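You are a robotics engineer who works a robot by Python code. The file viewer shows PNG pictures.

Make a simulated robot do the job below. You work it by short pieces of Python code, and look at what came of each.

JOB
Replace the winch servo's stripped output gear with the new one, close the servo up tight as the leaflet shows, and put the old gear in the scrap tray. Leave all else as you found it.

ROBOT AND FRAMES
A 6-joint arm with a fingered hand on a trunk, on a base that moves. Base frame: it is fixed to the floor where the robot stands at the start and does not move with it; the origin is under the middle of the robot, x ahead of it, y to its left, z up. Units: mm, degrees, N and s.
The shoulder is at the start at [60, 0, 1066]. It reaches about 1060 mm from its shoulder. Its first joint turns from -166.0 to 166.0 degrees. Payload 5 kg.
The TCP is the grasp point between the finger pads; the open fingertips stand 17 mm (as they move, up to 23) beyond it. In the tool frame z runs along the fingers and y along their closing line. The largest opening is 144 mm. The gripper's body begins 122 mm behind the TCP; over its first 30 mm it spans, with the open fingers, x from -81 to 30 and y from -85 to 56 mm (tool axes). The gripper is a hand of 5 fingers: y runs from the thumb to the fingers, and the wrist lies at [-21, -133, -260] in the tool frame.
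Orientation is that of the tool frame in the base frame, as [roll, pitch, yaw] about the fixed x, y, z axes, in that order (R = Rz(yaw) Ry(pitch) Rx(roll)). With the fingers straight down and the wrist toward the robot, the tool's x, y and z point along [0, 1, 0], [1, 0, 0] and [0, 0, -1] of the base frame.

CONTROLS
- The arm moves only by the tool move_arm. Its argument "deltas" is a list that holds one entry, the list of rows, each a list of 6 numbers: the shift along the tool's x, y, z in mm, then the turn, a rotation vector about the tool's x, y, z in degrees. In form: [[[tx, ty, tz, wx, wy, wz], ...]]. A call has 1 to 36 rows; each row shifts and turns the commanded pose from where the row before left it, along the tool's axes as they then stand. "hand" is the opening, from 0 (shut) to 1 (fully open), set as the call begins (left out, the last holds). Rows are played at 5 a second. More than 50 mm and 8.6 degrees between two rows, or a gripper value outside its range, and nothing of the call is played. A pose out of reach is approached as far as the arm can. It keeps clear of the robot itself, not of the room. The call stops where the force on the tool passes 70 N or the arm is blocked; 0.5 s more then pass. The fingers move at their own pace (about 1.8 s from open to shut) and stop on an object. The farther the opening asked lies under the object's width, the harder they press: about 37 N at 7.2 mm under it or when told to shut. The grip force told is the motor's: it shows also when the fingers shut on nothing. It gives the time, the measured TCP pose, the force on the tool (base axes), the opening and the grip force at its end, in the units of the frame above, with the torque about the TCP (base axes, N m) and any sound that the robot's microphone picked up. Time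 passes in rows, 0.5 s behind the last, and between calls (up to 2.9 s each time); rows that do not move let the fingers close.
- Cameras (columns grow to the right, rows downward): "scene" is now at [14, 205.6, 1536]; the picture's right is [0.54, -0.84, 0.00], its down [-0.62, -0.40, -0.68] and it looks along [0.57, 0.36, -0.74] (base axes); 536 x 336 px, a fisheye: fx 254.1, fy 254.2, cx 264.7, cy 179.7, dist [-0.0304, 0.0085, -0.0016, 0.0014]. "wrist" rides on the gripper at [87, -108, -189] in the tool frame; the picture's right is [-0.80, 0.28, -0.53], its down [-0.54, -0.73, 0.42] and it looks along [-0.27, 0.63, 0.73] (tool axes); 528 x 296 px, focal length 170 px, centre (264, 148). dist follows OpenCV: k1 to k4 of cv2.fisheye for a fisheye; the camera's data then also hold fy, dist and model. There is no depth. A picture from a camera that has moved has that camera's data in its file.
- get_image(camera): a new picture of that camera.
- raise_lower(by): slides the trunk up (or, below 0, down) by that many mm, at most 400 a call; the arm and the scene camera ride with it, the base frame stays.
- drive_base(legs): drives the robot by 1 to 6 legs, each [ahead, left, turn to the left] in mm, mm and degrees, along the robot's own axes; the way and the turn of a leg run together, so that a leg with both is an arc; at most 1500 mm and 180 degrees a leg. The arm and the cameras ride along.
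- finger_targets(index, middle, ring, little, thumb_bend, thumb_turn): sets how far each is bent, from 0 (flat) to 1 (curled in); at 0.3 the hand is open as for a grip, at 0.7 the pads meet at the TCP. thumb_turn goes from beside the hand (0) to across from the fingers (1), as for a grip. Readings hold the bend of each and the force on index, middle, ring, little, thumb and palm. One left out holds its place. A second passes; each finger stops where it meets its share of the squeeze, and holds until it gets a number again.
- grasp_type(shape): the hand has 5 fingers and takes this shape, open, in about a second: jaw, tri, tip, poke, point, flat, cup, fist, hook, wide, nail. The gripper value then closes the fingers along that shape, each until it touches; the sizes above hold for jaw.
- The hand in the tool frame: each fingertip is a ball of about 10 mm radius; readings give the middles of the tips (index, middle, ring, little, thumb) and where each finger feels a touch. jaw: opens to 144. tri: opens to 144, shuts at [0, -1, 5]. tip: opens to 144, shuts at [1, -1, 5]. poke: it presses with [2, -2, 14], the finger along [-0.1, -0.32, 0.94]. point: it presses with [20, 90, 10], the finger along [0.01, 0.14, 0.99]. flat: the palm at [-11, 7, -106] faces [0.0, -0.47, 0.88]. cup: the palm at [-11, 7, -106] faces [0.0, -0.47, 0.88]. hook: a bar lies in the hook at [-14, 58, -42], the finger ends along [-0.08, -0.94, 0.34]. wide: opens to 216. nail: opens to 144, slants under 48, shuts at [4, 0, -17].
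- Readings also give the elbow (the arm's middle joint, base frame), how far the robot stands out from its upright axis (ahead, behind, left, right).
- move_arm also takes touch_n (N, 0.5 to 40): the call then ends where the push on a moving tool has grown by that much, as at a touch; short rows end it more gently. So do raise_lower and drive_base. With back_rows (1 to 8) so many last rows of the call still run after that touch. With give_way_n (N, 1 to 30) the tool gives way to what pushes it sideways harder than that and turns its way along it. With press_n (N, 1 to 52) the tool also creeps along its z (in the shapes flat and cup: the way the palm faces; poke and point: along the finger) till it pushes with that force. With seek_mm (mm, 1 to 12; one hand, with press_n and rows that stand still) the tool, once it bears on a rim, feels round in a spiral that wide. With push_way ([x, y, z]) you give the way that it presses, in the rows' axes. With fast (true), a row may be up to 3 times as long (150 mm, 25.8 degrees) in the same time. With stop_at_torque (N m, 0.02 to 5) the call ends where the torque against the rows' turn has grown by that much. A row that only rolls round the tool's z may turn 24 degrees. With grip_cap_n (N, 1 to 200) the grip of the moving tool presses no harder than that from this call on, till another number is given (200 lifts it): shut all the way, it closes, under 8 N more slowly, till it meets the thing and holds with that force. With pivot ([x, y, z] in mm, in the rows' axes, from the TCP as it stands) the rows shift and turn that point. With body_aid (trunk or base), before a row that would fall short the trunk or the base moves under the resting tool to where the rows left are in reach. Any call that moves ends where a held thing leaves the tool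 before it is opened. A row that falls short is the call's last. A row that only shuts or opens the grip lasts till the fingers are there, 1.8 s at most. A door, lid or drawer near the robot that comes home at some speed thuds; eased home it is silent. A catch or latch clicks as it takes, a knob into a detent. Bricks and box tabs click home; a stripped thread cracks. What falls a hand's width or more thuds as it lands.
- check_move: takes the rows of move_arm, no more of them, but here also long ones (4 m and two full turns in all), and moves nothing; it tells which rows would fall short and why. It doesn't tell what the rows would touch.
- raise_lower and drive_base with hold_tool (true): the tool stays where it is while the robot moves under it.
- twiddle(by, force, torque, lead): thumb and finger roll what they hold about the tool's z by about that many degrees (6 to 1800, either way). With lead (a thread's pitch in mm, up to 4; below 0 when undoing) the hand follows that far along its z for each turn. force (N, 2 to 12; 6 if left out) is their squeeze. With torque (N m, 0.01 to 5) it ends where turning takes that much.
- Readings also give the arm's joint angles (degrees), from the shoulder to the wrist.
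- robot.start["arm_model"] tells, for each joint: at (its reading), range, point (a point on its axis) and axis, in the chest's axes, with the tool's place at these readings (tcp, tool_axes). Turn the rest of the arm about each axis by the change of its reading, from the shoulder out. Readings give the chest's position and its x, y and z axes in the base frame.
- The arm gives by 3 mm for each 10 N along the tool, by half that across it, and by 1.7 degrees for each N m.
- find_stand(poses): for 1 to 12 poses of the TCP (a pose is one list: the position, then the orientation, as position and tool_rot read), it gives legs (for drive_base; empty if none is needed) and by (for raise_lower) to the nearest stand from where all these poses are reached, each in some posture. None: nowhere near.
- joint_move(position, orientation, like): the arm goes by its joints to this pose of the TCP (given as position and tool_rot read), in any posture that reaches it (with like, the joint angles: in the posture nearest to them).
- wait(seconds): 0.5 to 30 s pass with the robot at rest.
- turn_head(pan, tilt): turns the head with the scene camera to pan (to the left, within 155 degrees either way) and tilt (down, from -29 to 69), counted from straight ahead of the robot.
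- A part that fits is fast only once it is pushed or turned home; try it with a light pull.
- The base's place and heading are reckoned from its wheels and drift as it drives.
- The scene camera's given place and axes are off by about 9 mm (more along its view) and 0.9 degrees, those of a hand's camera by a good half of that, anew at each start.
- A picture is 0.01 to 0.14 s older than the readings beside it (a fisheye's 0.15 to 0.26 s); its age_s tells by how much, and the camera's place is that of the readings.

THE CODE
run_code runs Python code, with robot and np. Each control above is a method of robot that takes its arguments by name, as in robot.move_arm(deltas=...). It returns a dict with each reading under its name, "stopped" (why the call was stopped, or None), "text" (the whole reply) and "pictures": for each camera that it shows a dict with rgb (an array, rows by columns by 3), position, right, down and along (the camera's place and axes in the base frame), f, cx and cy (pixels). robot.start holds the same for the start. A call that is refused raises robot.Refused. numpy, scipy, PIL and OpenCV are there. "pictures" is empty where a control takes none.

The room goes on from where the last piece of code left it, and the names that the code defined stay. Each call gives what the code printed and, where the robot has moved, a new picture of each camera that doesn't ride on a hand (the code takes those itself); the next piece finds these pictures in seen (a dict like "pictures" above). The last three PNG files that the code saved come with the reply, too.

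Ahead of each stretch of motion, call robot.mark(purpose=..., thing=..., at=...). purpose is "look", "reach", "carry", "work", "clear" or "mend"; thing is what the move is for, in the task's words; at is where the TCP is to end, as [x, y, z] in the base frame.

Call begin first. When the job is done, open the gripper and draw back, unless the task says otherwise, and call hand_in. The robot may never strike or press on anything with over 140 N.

Request:
begin()

```text
The code runs in /workdir/runs/start0.
time_s: 0.0
position: [304.7, 420.2, 987.9]
tool_rot: [179.9, 0.2, 90.0]
wrist_force: [-0.5, 0.0, 0.0]
moment: [0.03, 0.01, 0.03]
finger_gap: 143.7
grip_force: 0.1
shape: jaw
bend: [0.3, 0.3, 0.3, 0.3, 0.3, 0.97]
finger forces: [0.1, 0.0, 0.0, 0.1, 0.1, 0.0]
fingertips: [[8.2, 81.3, 4.2], [-15.7, 82.6, 5.8], [-38.3, 82.8, -0.2], [-61.7, 80.5, -25.5], [0.3, -83.2, 2.5]]
joint angles: [-74.3, -0.1, 0.0, 120.0, -61.9, 67.3, 79.3]
elbow: [68.7, 38.8, 1419.1]
trunk travel left (down, up): [-475.0, 115.0]
robot x, y, heading: [-2.5, 2.8, -0.0]
stands out: [413.0, 319.0, 526.0, 319.0]
chest position: [0.6, 0.5, 1065.6]
chest axes: [[1.0, 0.0, 0.0], [0.0, 1.0, -0.0014], [0.0, 0.0014, 1.0]]
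head pan, tilt: [32.8, 47.5]
at 0 s; pictures: scene
```

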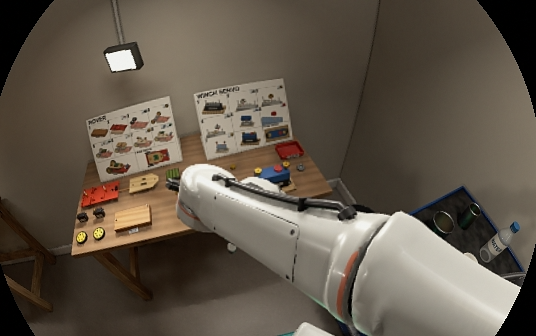

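```python
from PIL import Image
import cv2
print({k:(v if k not in('pictures',) else None) for k,v in robot.start.items()})
def save(p,name,scale=3,crop=None):
    im=Image.fromarray(p['rgb'])
    if crop: im=im.crop(crop)
    im=im.resize((int(im.width*scale),int(im.height*scale)),Image.BICUBIC)
    im.save(name)
s=robot.get_image(camera='scene'); w=robot.get_image(camera='wrist')
print(s['text']); print(w['text'])
print({k:v for k,v in s['pictures']['scene'].items() if k!='rgb'})
print({k:v for k,v in w['pictures']['wrist'].items() if k!='rgb'})
save(s['pictures']['scene'],'s.png',5,(60,60,340,270))
save(w['pictures']['wrist'],'w.png',3)
```

```text
{'stopped': None, 'text': 'time_s: 0.0\nposition: [304.7, 420.2, 987.9]\ntool_rot: [179.9, 0.2, 90.0]\nwrist_force: [-0.5, 0.0, 0.0]\nmoment: [0.03, 0.01, 0.03]\nfinger_gap: 143.7\ngrip_force: 0.1\nshape: jaw\nbend: [0.3, 0.3, 0.3, 0.3, 0.3, 0.97]\nfinger forces: [0.1, 0.0, 0.0, 0.1, 0.1, 0.0]\nfingertips: [[8.2, 81.3, 4.2], [-15.7, 82.6, 5.8], [-38.3, 82.8, -0.2], [-61.7, 80.5, -25.5], [0.3, -83.2, 2.5]]\njoint angles: [-74.3, -0.1, 0.0, 120.0, -61.9, 67.3, 79.3]\nelbow: [68.7, 38.8, 1419.1]\ntrunk travel left (down, up): [-475.0, 115.0]\nrobot x, y, heading: [-2.5, 2.8, -0.0]\nstands out: [413.0, 319.0, 526.0, 319.0]\nchest position: [0.6, 0.5, 1065.6]\nchest axes: [[1.0, 0.0, 0.0], [0.0, 1.0, -0.0014], [0.0, 0.0014, 1.0]]\nhead pan, tilt: [32.8, 47.5]', 'time_s': 0.0, 'position': [304.7, 420.2, 987.9], 'tool_rot': [179.9, 0.2, 90.0], 'wrist_force': [-0.5, 0.0, 0.0], 'moment': [0.03, 0.01, 0.03], 'finger_gap': 143.7, 'grip_force': 0.1, 'shape': 'jaw', 'bend': [0.3, 0.3, 0.3, 0.3, 0.3, 0.97], 'finger forces': [0.1, 0.0, 0.0, 0.1, 0.1, 0.0], 'fingertips': [[8.2, 81.3, 4.2], [-15.7, 82.6, 5.8], [-38.3, 82.8, -0.2], [-61.7,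 80.5, -25.5], [0.3, -83.2, 2.5]], 'joint angles': [-74.3, -0.1, 0.0, 120.0, -61.9, 67.3, 79.3], 'elbow': [68.7, 38.8, 1419.1], 'trunk travel left (down, up)': [-475.0, 115.0], 'robot x, y, heading': [-2.5, 2.8, -0.0], 'stands out': [413.0, 319.0, 526.0, 319.0], 'chest position': [0.6, 0.5, 1065.6], 'chest axes': [[1.0, 0.0, 0.0], [0.0, 1.0, -0.0014], [0.0, 0.0014, 1.0]], 'head pan, tilt': [32.8, 47.5], 'pictures': None, 'arm_model': {'at': [-74.3, -0.1, 0.0, 120.04, -61.88, 67.26, 79.32], 'range': [[-164.0, 164.0], [-84.0, 118.0], [0.0, 0.0], [2.0, 147.0], [-164.0, 164.0], [-164.0, 164.0], [-172.0, 172.0]], 'point': [[60.0, -1.3, -171.4], [60.0, -1.5, 0.2], [59.9, -1.8, 106.4], [70.4, 35.1, 354.1], [106.5, 163.4, 322.7], [171.9, 396.4, 183.7], [214.0, 396.5, 127.8]], 'axis': [[0.0, 0.0014, -1.0], [-0.9627, 0.2706, 0.0004], [0.0, 0.0, 0.0], [-0.9627, 0.2706, 0.0004], [0.2345, 0.8349, -0.4979], [-0.3788, 0.162, -0.9112], [0.6016, 0.0014, -0.7988]], 'slides': [False, False, False, False, False, False, False], 'tcp': [305.2, 418.1, -76.5], 'tool_axes': [[0.0, 1.0, 0.0018], [1.0, 0.0, -0.0002], [-0.0002, 0.0018, -1.0]]}}
taken
taken
{'position': array([  14. ,  205.6, 1536. ]), 'right': array([ 0.5411, -0.841 ,  0.0012]), 'down': array([-0.6198, -0.3997, -0.6754]), 'along': array([ 0.5685,  0.3647, -0.7375]), 'f': 254.1, 'cx': 264.7, 'cy': 179.7, 'fy': 254.2, 'dist': array([-0.0304,  0.0085, -0.0016,  0.0014]), 'model': 'fisheye', 'age_s': 0.237}
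{'position': array([ 197.5,  508.5, 1176.3]), 'right': array([ 0.2853, -0.7957,  0.5343]), 'down': array([-0.7258, -0.5434, -0.4218]), 'along': array([ 0.626 , -0.2675, -0.7325]), 'f': 169.5, 'cx': 264.0, 'cy': 148.0, 'age_s': 0.04}
at 0 s; pictures: s.png, w.png
```

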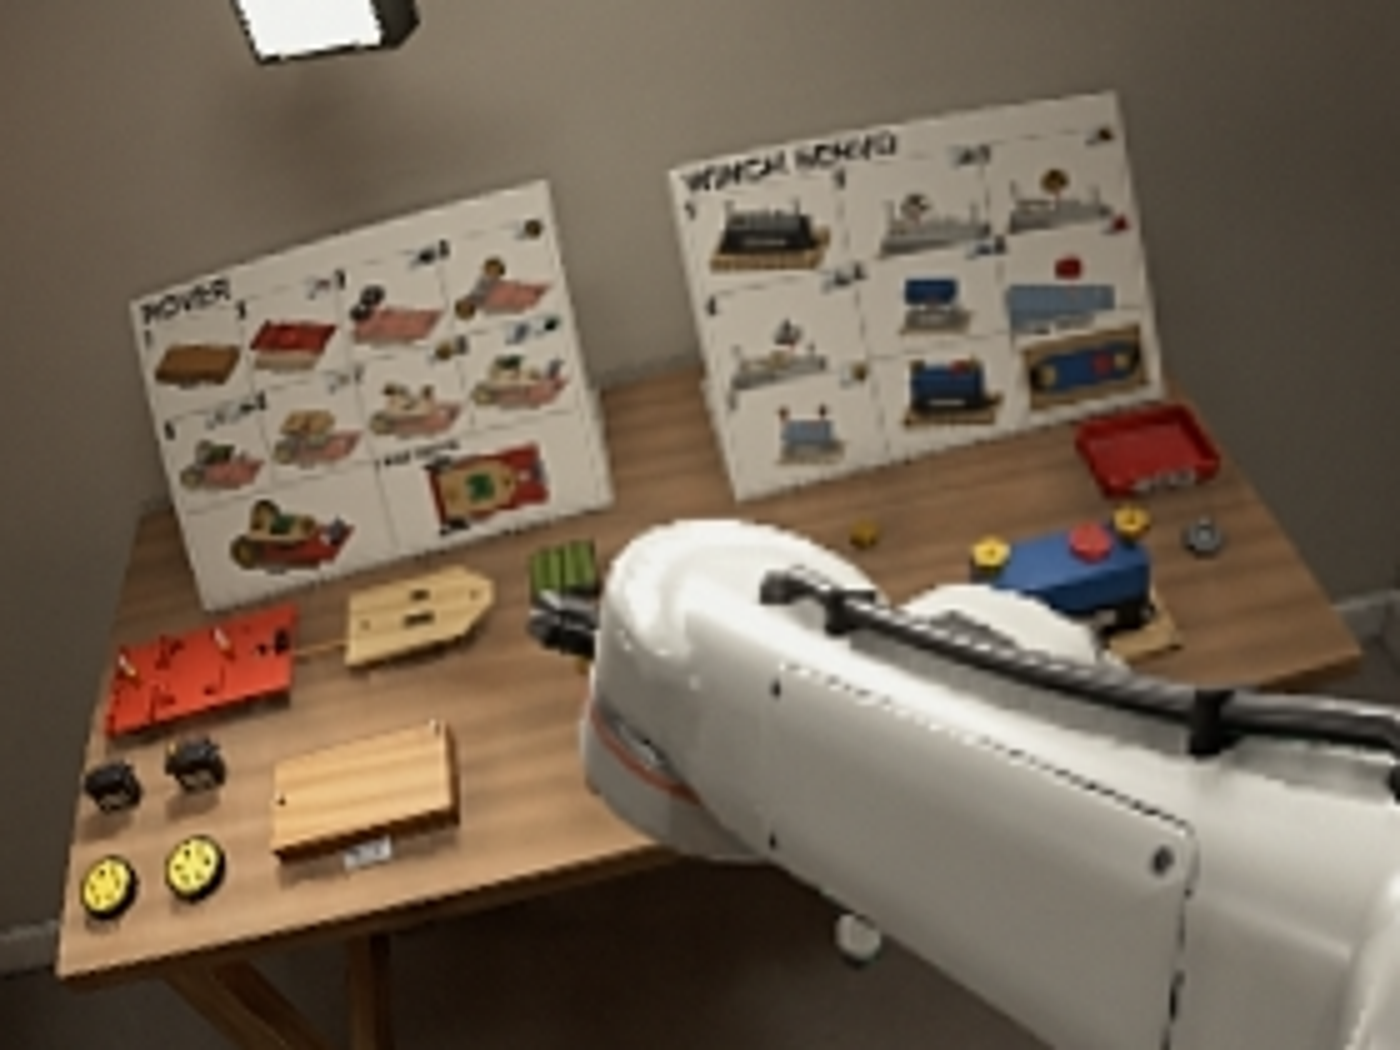

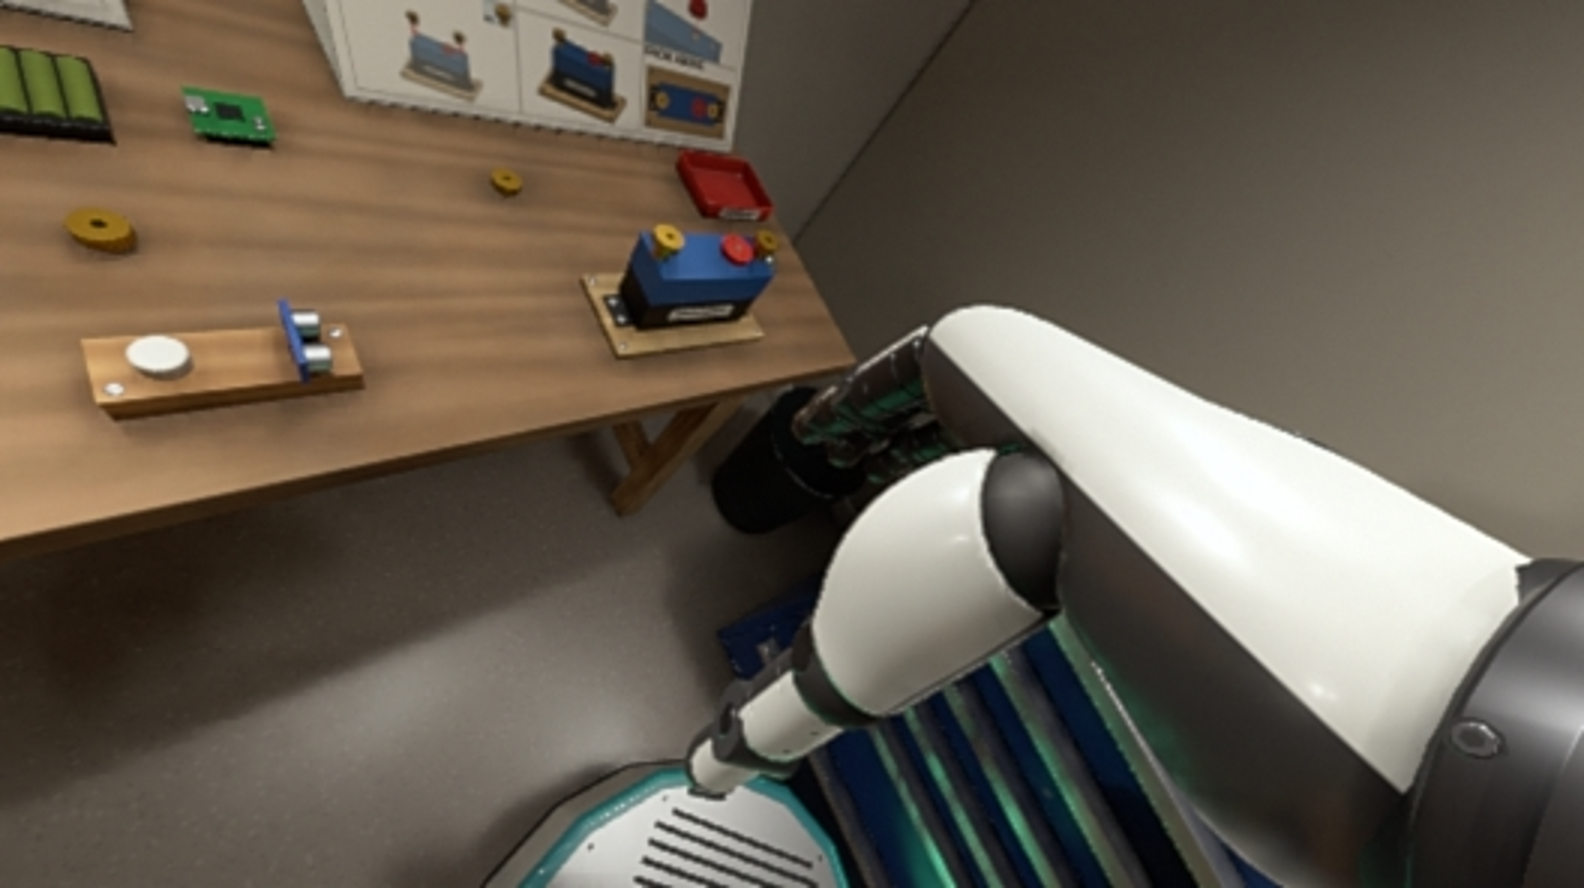

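```python
from scipy.spatial.transform import Rotation as Rot
S0=s['pictures']['scene']; W0=w['pictures']['wrist']
def ray(p,u,v):
    x=(u-p['cx'])/p['f']; y=(v-p['cy'])/p.get('fy',p['f'])
    if p.get('model')=='fisheye':
        td=np.hypot(x,y); t=td; k=p['dist']
        for i in range(20):
            t=td/(1+k[0]*t**2+k[1]*t**4+k[2]*t**6+k[3]*t**8)
        d=np.array([np.sin(t)*x/max(td,1e-9),np.sin(t)*y/max(td,1e-9),np.cos(t)])
    else:
        d=np.array([x,y,1.]); d/=np.linalg.norm(d)
    return np.array(p['position']), d[0]*np.array(p['right'])+d[1]*np.array(p['down'])+d[2]*np.array(p['along'])
def proj(p,X):
    X=np.atleast_2d(np.array(X,float))-p['position']
    c=np.stack([X@p['right'],X@p['down'],X@p['along']],1)
    if p.get('model')=='fisheye':
        r=np.hypot(c[:,0],c[:,1]); t=np.arctan2(r,c[:,2]); k=p['dist']
        td=t*(1+k[0]*t**2+k[1]*t**4+k[2]*t**6+k[3]*t**8)
        return np.stack([p['cx']+p['f']*td*c[:,0]/r,p['cy']+p['fy']*td*c[:,1]/r],1)
    return np.stack([p['cx']+p['f']*c[:,0]/c[:,2],p['cy']+p['f']*c[:,1]/c[:,2]],1)
def tri(obs):
    A=np.zeros((3,3));b=np.zeros(3);rs=[]
    for p,u,v in obs:
        o,d=ray(p,u,v); M=np.eye(3)-np.outer(d,d); A+=M; b+=M@o; rs.append((o,M))
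    X=np.linalg.solve(A,b)
    return X.round(1),[round(float(np.linalg.norm(M@(X-o))),1) for o,M in rs]
def onz(p,u,v,z):
    o,d=ray(p,u,v); return (o+d*(z-o[2])/d[2]).round(1)
sp=lambda X,Y:(S0,60+X/5-.5,60+Y/5-.5)
wp=lambda X,Y:(W0,X/3-.5,Y/3-.5)
for n,a,b in [('nutL',(989,550),(668,237)),('horn',(1089,540),(737,247)),('nutR',(1131,519),(767,240)),('gear',(864,531),(506,180)),('leafBL',(738,499),(346,95)),('tablecorner',(1360,655),(857,363)),('tray',(1077,423),(680,153))]:
    print(n,tri([sp(*a),wp(*b)]))
save(S0,'s.png',9,(185,70,325,210))
save(W0,'w.png',8,(100,0,290,130))
```

```text
nutL (array([528.3, 566.6, 906. ]), [1.9, 1.9])
horn (array([589.3, 521.4, 892.1]), [3.9, 3.9])
nutR (array([619.5, 503.8, 897.5]), [3.4, 3.4])
gear (array([550.2, 703.1, 834.1]), [1.4, 1.4])
leafBL (array([510. , 798.4, 850.8]), [1.5, 1.5])
tablecorner (array([694.1, 326.5, 787.5]), [7.1, 7.1])
tray (array([773.9, 639.5, 817.1]), [0.7, 0.7])
at 0 s; pictures: s.png, w.png
```

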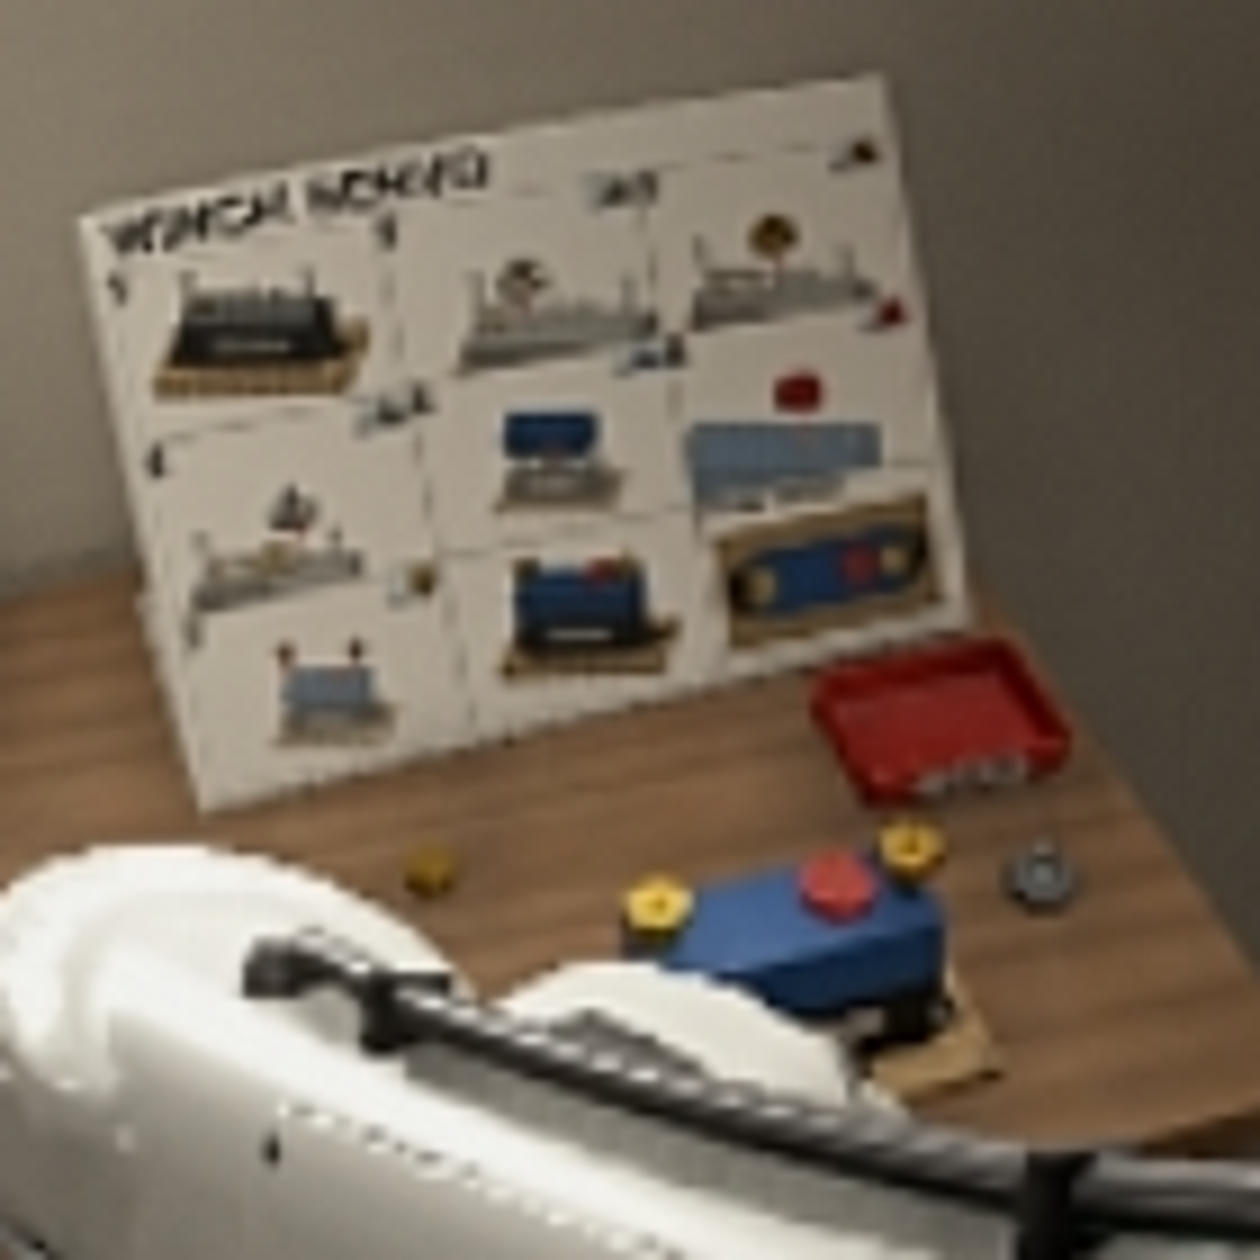

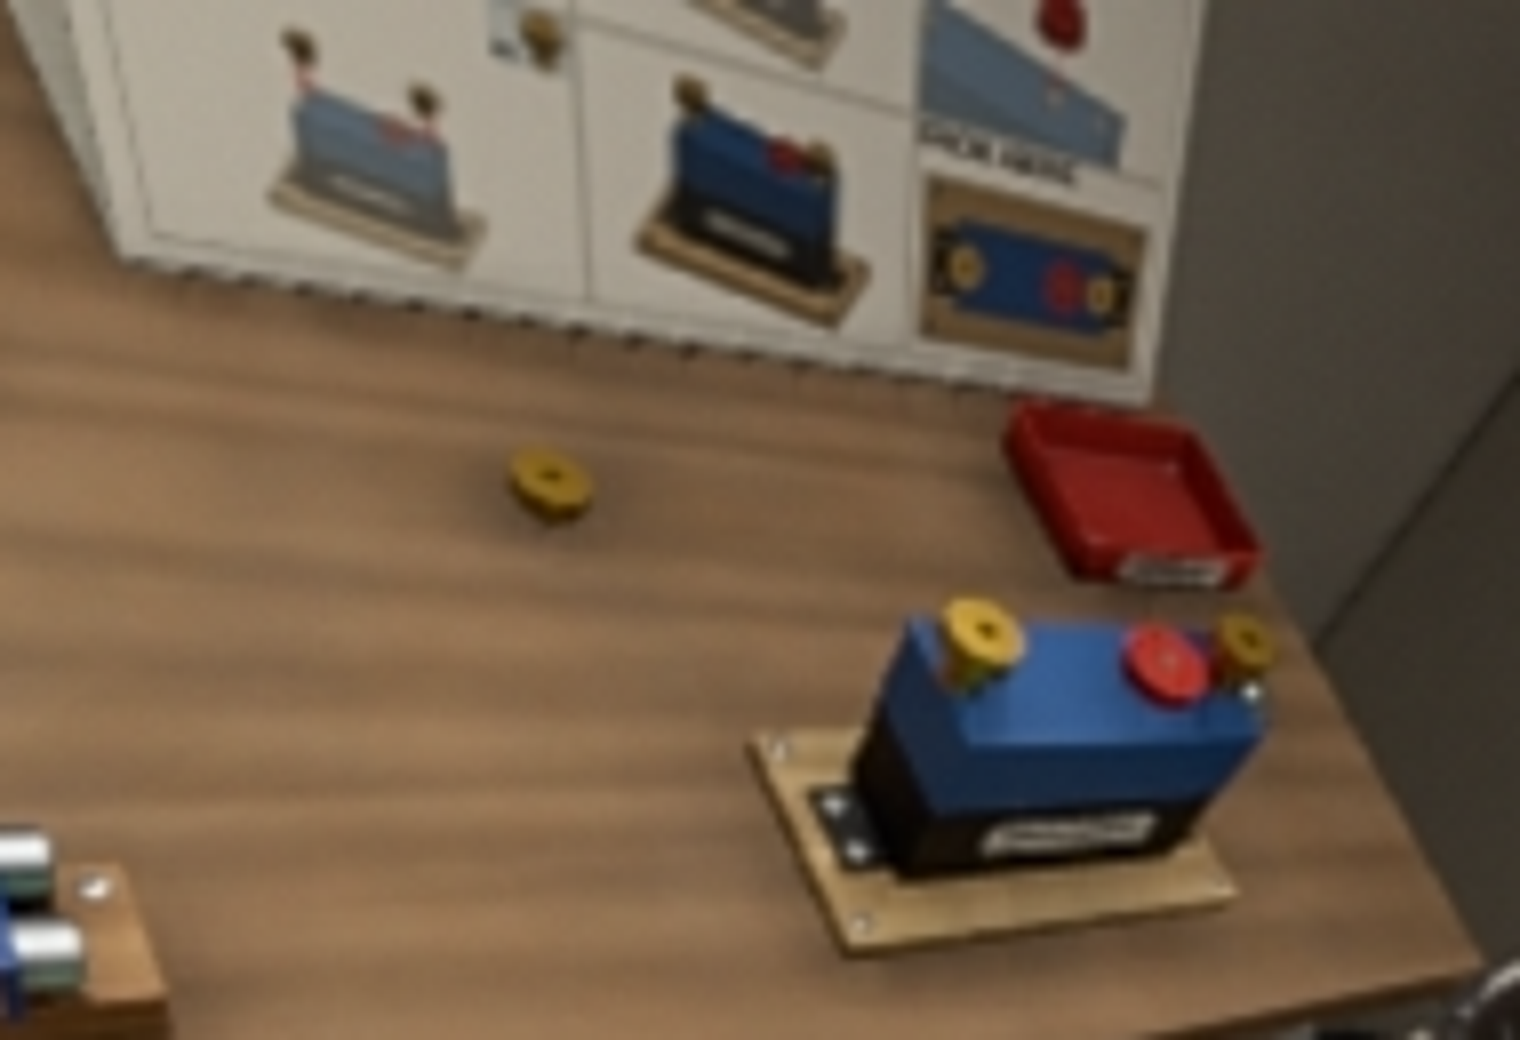

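```python
for n,a,b in [('boardFR',(1181,643),(762,334)),('bat',(592,541),(88,57)),('trayFR',(1220,462),(771,205)),('leafBR',(1163,398),(730,149))]:
    print(n,tri([sp(*a),wp(*b)]))
for z in (800,820):
  print(z)
  for n,a in [('FL',(58,975)),('FR',(1360,655)),('BL',(143,517)),('BR',(1170,378)),('grey',(1203,540)),('leafBL',(738,499)),('leafBR',(1163,398)),('brass',(864,535))]:
    print(n,onz(*sp(*a),z))
  for n,a in [('edge',(0,540)),('FR',(857,363)),('bFL',(618,357)),('bFR',(763,336)),('bBL',(581,277)),('leafBL',(346,97)),('leafBR',(730,149)),('brass',(506,188))]:
    print('w',n,onz(*wp(*a),z))
save(S0,'s.png',3)
```

```text
boardFR (array([618.3, 450.8, 798.7]), [7.0, 7.0])
bat (array([407.2, 855.8, 861.7]), [6.9, 6.9])
trayFR (array([815.2, 519.4, 808.9]), [8.6, 8.6])
leafBR (array([866.3, 603.4, 806.3]), [5.6, 5.6])
800
FL [-153.8  986.4  800. ]
FR [674.  321.1 800. ]
BL [ 184.1 1403.5  800. ]
BR [898.4 610.1 800. ]
grey [718.5 483.4 800. ]
leafBL [546.8 844.3 800. ]
leafBR [867.2 601.1 800. ]
brass [570.9 722.8 800. ]
w edge [208.  708.3 800. ]
w FR [688.5 332.9 800. ]
w bFL [489.2 553.9 800. ]
w bFR [624.9 451.1 800. ]
w bBL [542.1 621.5 800. ]
w leafBL [556.8 840.1 800. ]
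w leafBR [886.9 609.6 800. ]
w brass [579.  718.2 800. ]
820
FL [-149.2  965.2  820. ]
FR [656.1 317.9 820. ]
BL [ 179.5 1370.9  820. ]
BR [874.4 599.1 820. ]
grey [699.3 475.8 820. ]
leafBL [532.3 827.  820. ]
leafBR [844.  590.4 820. ]
brass [555.8 708.8 820. ]
w edge [207.4 697.7 820. ]
w FR [662.4 342.3 820. ]
w bFL [473.7 551.5 820. ]
w bFR [602.2 454.2 820. ]
w bBL [523.8 615.5 820. ]
w leafBL [537.7 822.5 820. ]
w leafBR [850.2 604.3 820. ]
w brass [558.7 707.1 820. ]
at 0 s; pictures: s.png
```

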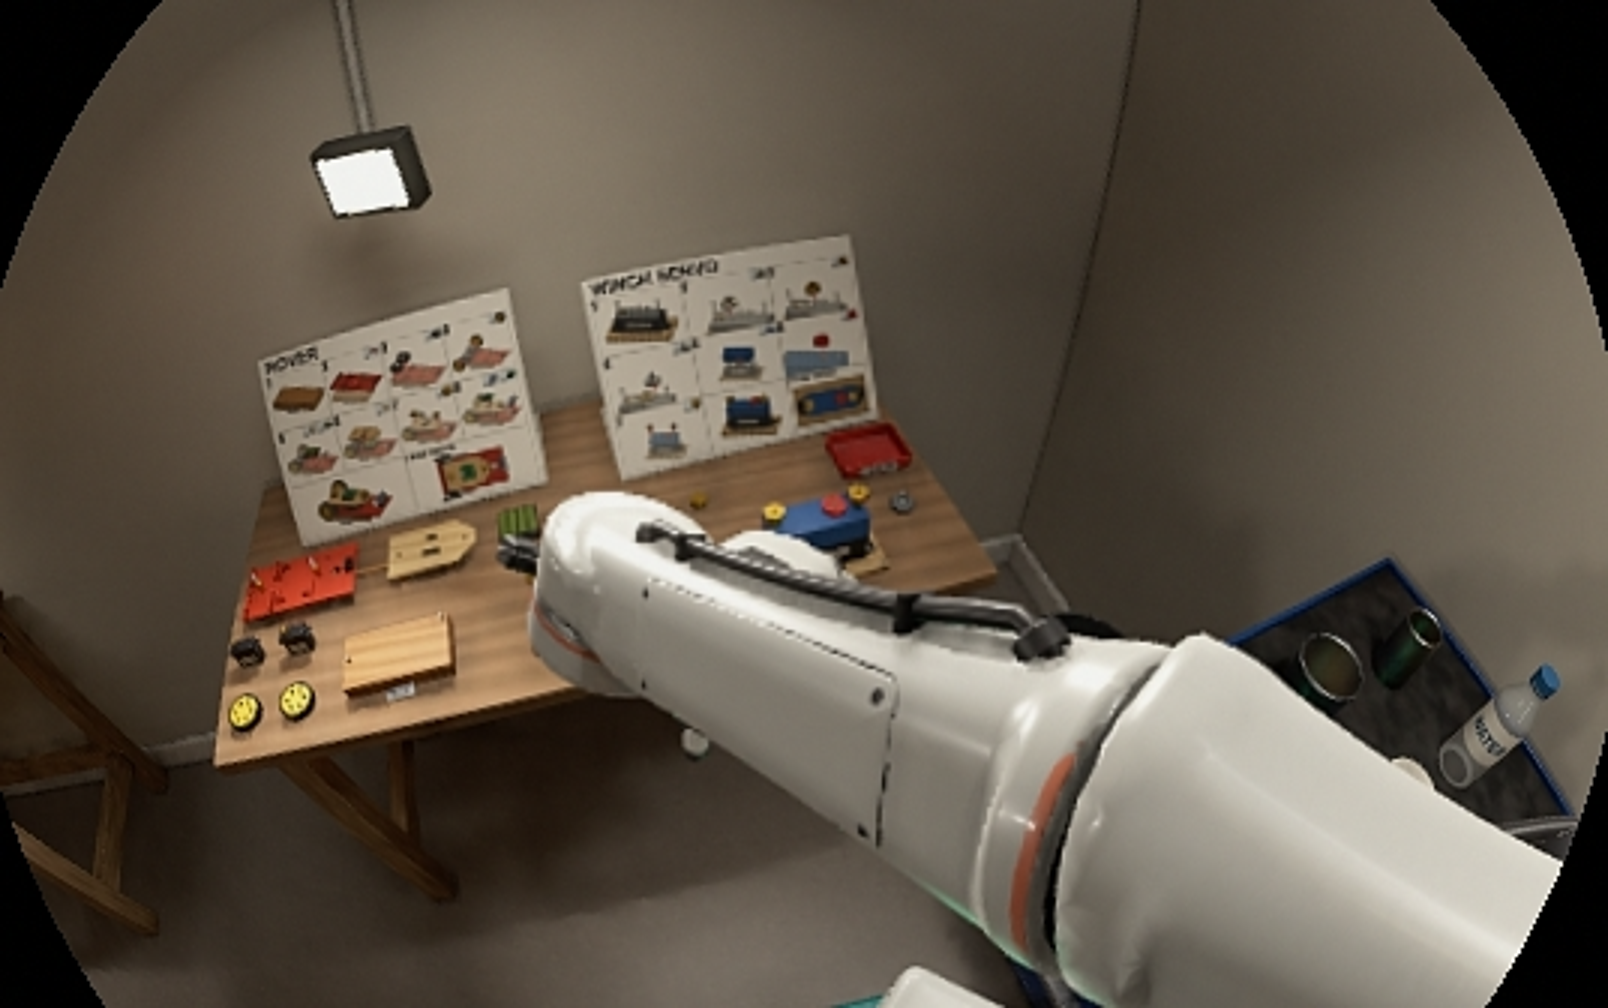

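```python
import pickle,time
def Rm(rpy): return Rot.from_euler('xyz',rpy,degrees=True).as_matrix()
def Rdown(yaw): return Rm([180,0,yaw])
ST={'last':robot.start,'cmdP':np.array(robot.start['position']),'cmdR':Rm(robot.start['tool_rot'])}
def rows_from(P0,R0,poses):
    rows=[]
    for P,R in poses:
        rows.append([*(R0.T@(np.array(P)-P0)),*Rot.from_matrix(R0.T@R).as_rotvec(degrees=True)])
        P0,R0=np.array(P,float),R
    return [[float(x) for x in r] for r in rows]
def chk(P,R):
    r=robot.check_move(deltas=[rows_from(ST['cmdP'],ST['cmdR'],[(P,R)])]); return r['text']
for n,P in [('over',(570,535,1000)),('nutR',(620,504,900)),('grey',(705,478,820)),('tray',(800,575,840)),('trayhi',(800,575,950)),('brass',(556,708,820))]:
    print(n,chk(P,Rdown(142)))
print(onz(S0,1020/3,535/3,0),onz(S0,1390/3,562/3,850),ray(S0,122,57))
```

```text
over every row is in reach
fingertips at the last pose, as now bent (base frame): [[613.0, 604.0, 996.0], [634.0, 590.0, 995.0], [652.0, 576.0, 1000.0], [668.0, 560.0, 1026.0], [519.0, 469.0, 997.0]]
nutR every row is in reach
fingertips at the last pose, as now bent (base frame): [[663.0, 573.0, 895.0], [683.0, 559.0, 894.0], [702.0, 545.0, 900.0], [718.0, 529.0, 926.0], [569.0, 439.0, 897.0]]
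grey every row is in reach
fingertips at the last pose, as now bent (base frame): [[748.0, 548.0, 815.0], [768.0, 533.0, 814.0], [787.0, 520.0, 820.0], [803.0, 504.0, 846.0], [654.0, 413.0, 817.0]]
tray would fall short: row 1 (row 1: the arm is stretched; short by 49.0 mm and 5.0 degrees; no clear posture reaches the last pose from here; it does with the base 200.0 mm ahead and 0.0 to the left; it does with the tool turned by [24.0, -18.0, 0.0] degrees about the base axes; with body_aid the robot looks for a place from which the rows are in reach)
fingertips at the last pose, as now bent (base frame): [[843.0, 645.0, 835.0], [863.0, 630.0, 834.0], [882.0, 617.0, 840.0], [898.0, 601.0, 866.0], [749.0, 510.0, 837.0]]
trayhi would fall short: row 1 (row 1: the arm is stretched; short by 59.0 mm and 6.0 degrees; no clear posture reaches the last pose from here; it does with the base 200.0 mm ahead and 0.0 to the left; it does with the tool turned by [24.0, -18.0, 0.0] degrees about the base axes; with body_aid the robot looks for a place from which the rows are in reach)
fingertips at the last pose, as now bent (base frame): [[843.0, 644.0, 945.0], [863.0, 630.0, 944.0], [882.0, 616.0, 950.0], [898.0, 600.0, 976.0], [749.0, 509.0, 947.0]]
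brass every row is in reach
fingertips at the last pose, as now bent (base frame): [[599.0, 778.0, 816.0], [619.0, 763.0, 815.0], [638.0, 750.0, 821.0], [654.0, 734.0, 847.0], [505.0, 643.0, 818.0]]
[1558.9  434.8    0. ] [ 999.3 -251.   850. ] (array([  14. ,  205.6, 1536. ]), array([ 0.41104723,  0.87978962, -0.23892081]))
at 0 s; pictures: scene
```

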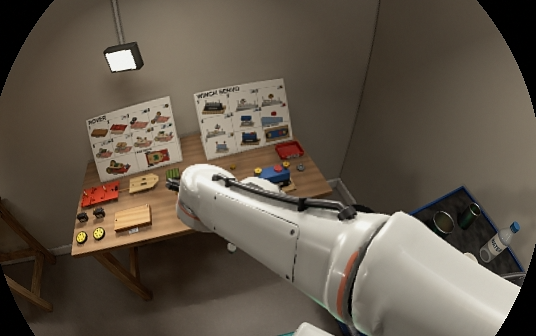

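```python
for z in (0,100,150): print(z,onz(*wp(720,632),z),onz(*wp(815,590),z),onz(*wp(800,750),z),onz(*wp(870,888),z),'bin',onz(*wp(740,530),z),'leg',onz(*wp(620,515),z))
for z in (700,850,950): print(z,onz(S0,1225/3,643/3,z),onz(S0,1390/3,562/3,z),onz(S0,1575/3,815/3,z))
print(onz(*wp(670,765),300),onz(*wp(790,790),300))
r=robot.find_stand(poses=[[570,535,1020,180,0,142],[810,585,950,180,0,142],[810,585,820,180,0,142],[705,478,815,180,0,142],[500,700,815,180,0,142],[430,590,815,180,0,142]]);print(r['text'])
```

```text
0 [586.   79.4   0. ] [ 809.6 -137.3    0. ] [ 432.  -216.7    0. ] [ 240.6 -484.2    0. ] bin [848.6 133.1   0. ] leg [717.  423.5   0. ]
100 [553.  115.9 100. ] [757.6 -82.4 100. ] [ 412.1 -155.   100. ] [ 236.9 -399.8  100. ] bin [793.3 165.  100. ] leg [672.8 430.7 100. ]
150 [536.5 134.1 150. ] [731.6 -55.  150. ] [ 402.1 -124.2  150. ] [ 235.1 -357.6  150. ] bin [765.6 181.  150. ] leg [650.7 434.3 150. ]
700 [830.  -34.2 700. ] [1214.7 -350.8  700. ] [ 845.5 -858.4  700. ]
850 [683.6   8.8 850. ] [ 999.3 -251.   850. ] [ 696.3 -667.5  850. ]
950 [586.   37.5 950. ] [ 855.6 -184.4  950. ] [ 596.9 -540.2  950. ]
[275.8 185.4 300. ] [311.  -31.9 300. ]
legs: [[150.0, 150.0, 0.0]]
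by: 0.0
at 0 s; pictures: scene
```

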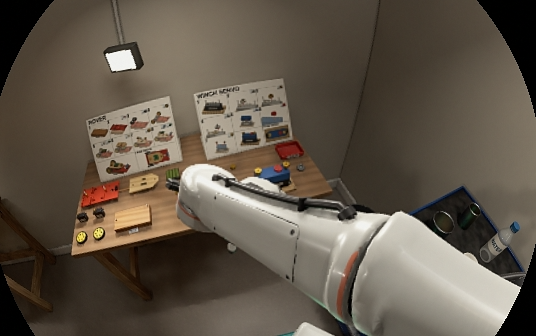

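```python
def brief(r):
    ST['last']=r
    ks=['stopped','time_s','position','tool_rot','wrist_force','moment','finger_gap','grip_force','finger forces']
    print({k:r.get(k) for k in ks})
    ex=[l for l in r['text'].split('\n') if l.split(':')[0] not in ks+['shape','bend','fingertips','joint angles','elbow','trunk travel left (down, up)','robot x, y, heading','stands out','chest position','chest axes','head pan, tilt']]
    if ex: print('  ',ex)
PIC={}
def snap(name,cam='wrist'):
    p=robot.get_image(camera=cam)['pictures'][cam]; p=dict(p); p['tcp']=ST['last']['position']; p['rot']=ST['last']['tool_rot']; PIC[name]=p; return p
robot.mark(purpose='reach',thing='winch servo',at=[425,590,988])
r=robot.drive_base(legs=[[120,170,0]]); print(r['text']); ST['last']=r
save(snap('w1'),'w.png',3); save(snap('s1','scene'),'s.png',3)
```

```text
time_s: 1.9
position: [422.8, 596.6, 986.8]
tool_rot: [179.9, 0.2, 90.1]
wrist_force: [0.6, -0.5, -0.2]
moment: [-0.03, -0.01, -0.03]
finger_gap: 143.7
grip_force: 0.1
shape: jaw
bend: [0.3, 0.3, 0.3, 0.3, 0.3, 0.97]
finger forces: [0.0, 0.0, 0.0, 0.0, 0.1, 0.0]
fingertips: [[8.2, 81.3, 4.2], [-15.7, 82.6, 5.8], [-38.3, 82.8, -0.2], [-61.7, 80.5, -25.5], [0.3, -83.2, 2.5]]
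joint angles: [-74.3, 0.0, 0.0, 120.0, -61.9, 67.4, 79.3]
elbow: [190.7, 212.8, 1418.9]
trunk travel left (down, up): [-475.0, 115.0]
robot x, y, heading: [116.2, 174.8, -0.1]
stands out: [413.0, 319.0, 527.0, 319.0]
chest position: [119.0, 176.5, 1065.8]
chest axes: [[1.0, 0.0023, -0.0001], [-0.0023, 1.0, -0.0015], [0.0001, 0.0015, 1.0]]
head pan, tilt: [32.8, 47.5]
at 2 s; pictures: scene, w.png, s.png
```

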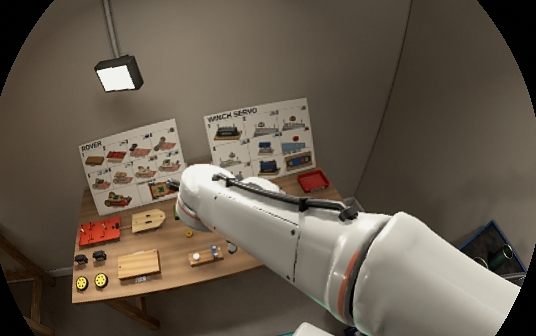

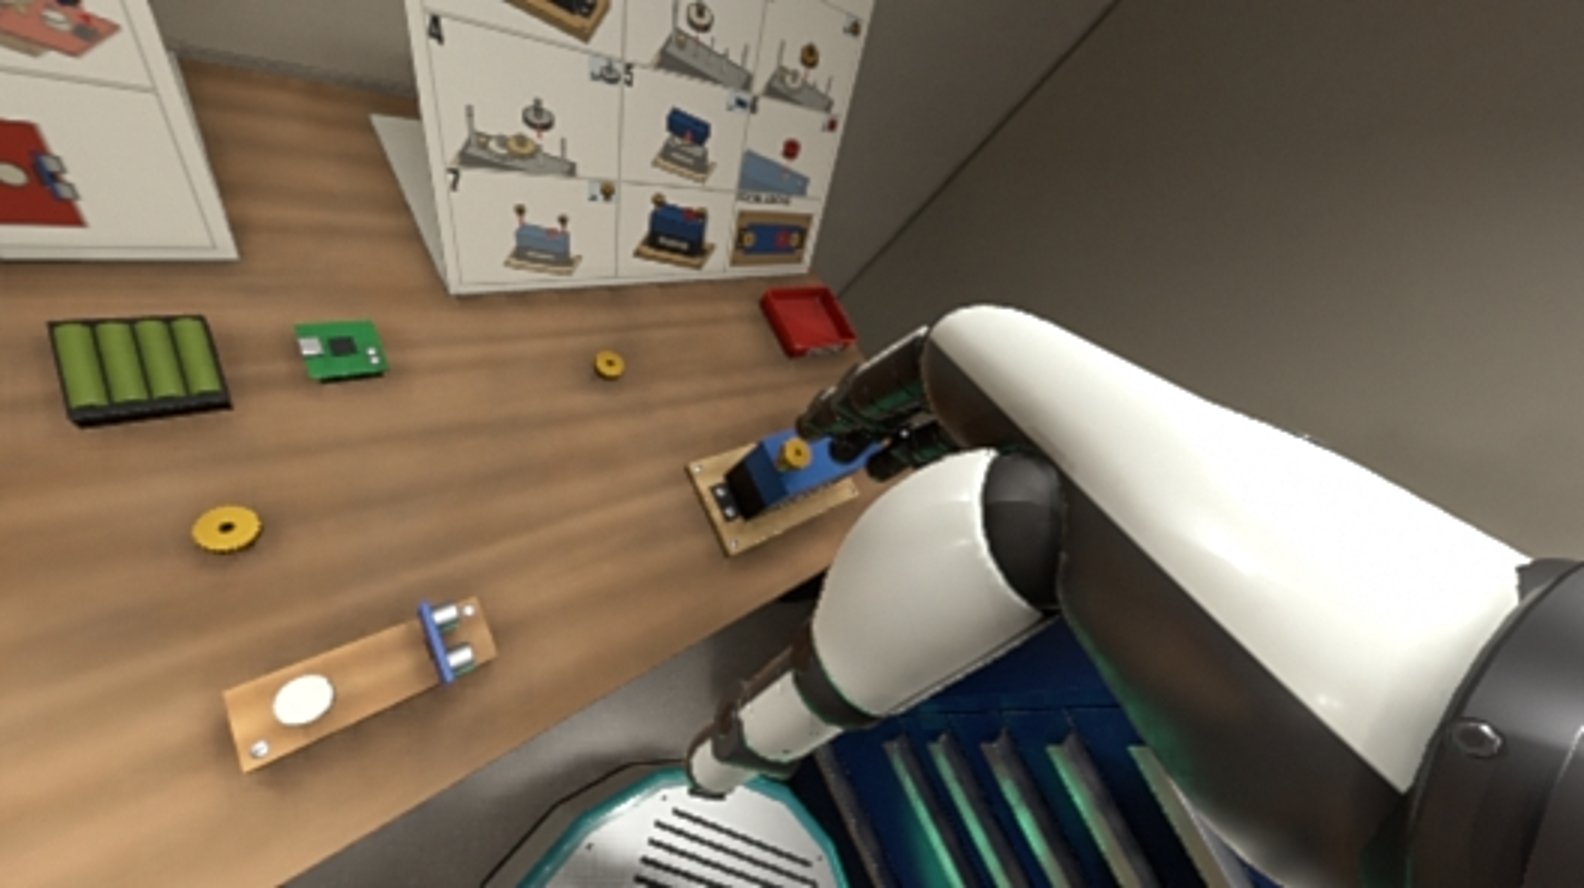

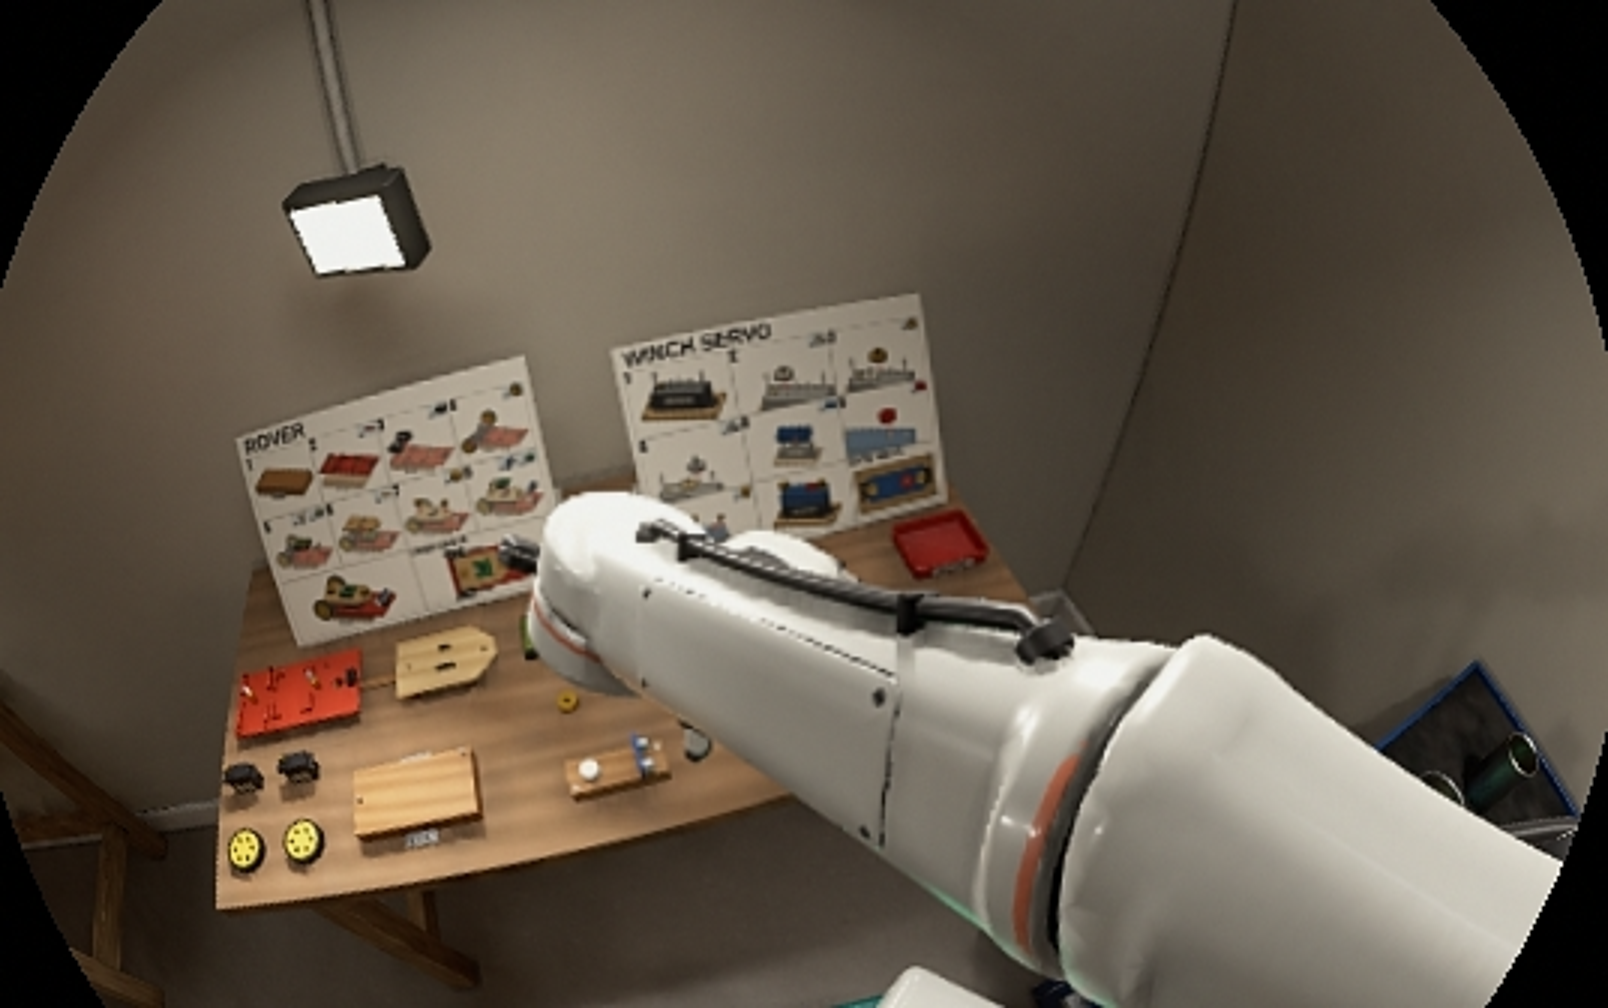

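```python
W1=PIC['w1']
save(W1,'w.png',9,(130,0,300,105))
save(W1,'w2.png',12,(190,105,300,195))
w1=lambda X,Y:(W1,X/3-.5,Y/3-.5)
for n,a,b in [('nutL',(796,452),(668,237)),('spare',(609,363),(506,180)),('leafBL',(451,294),(346,96)),('bFL',(729,555),(618,357)),('bBL',(685,466),(581,276)),('bFR',(858,491),(763,335)),('scr',(468,610),(337,332)),('scr2',(259,748),(114,389)),('bignut',(227,527),(98,223))]:
    print(n,tri([w1(*a),wp(*b)]))
```

```text
nutL (array([563.5, 573.1, 880.8]), [0.9, 0.9])
spare (array([610.3, 735.4, 779.6]), [1.4, 1.4])
leafBL (array([584.5, 863.6, 774. ]), [1.6, 1.6])
bFL (array([511.3, 556.6, 773.2]), [1.2, 1.2])
bBL (array([563.6, 629. , 777.6]), [0.1, 0.1])
bFR (array([655.7, 447.4, 775.7]), [1.2, 1.2])
scr (array([382.5, 705.4, 788.3]), [0.5, 0.5])
scr2 (array([288.8, 746.3, 786.6]), [0.9, 0.9])
bignut (array([369.4, 835.1, 781. ]), [1.1, 1.1])
at 2 s; pictures: w.png, w2.png
```

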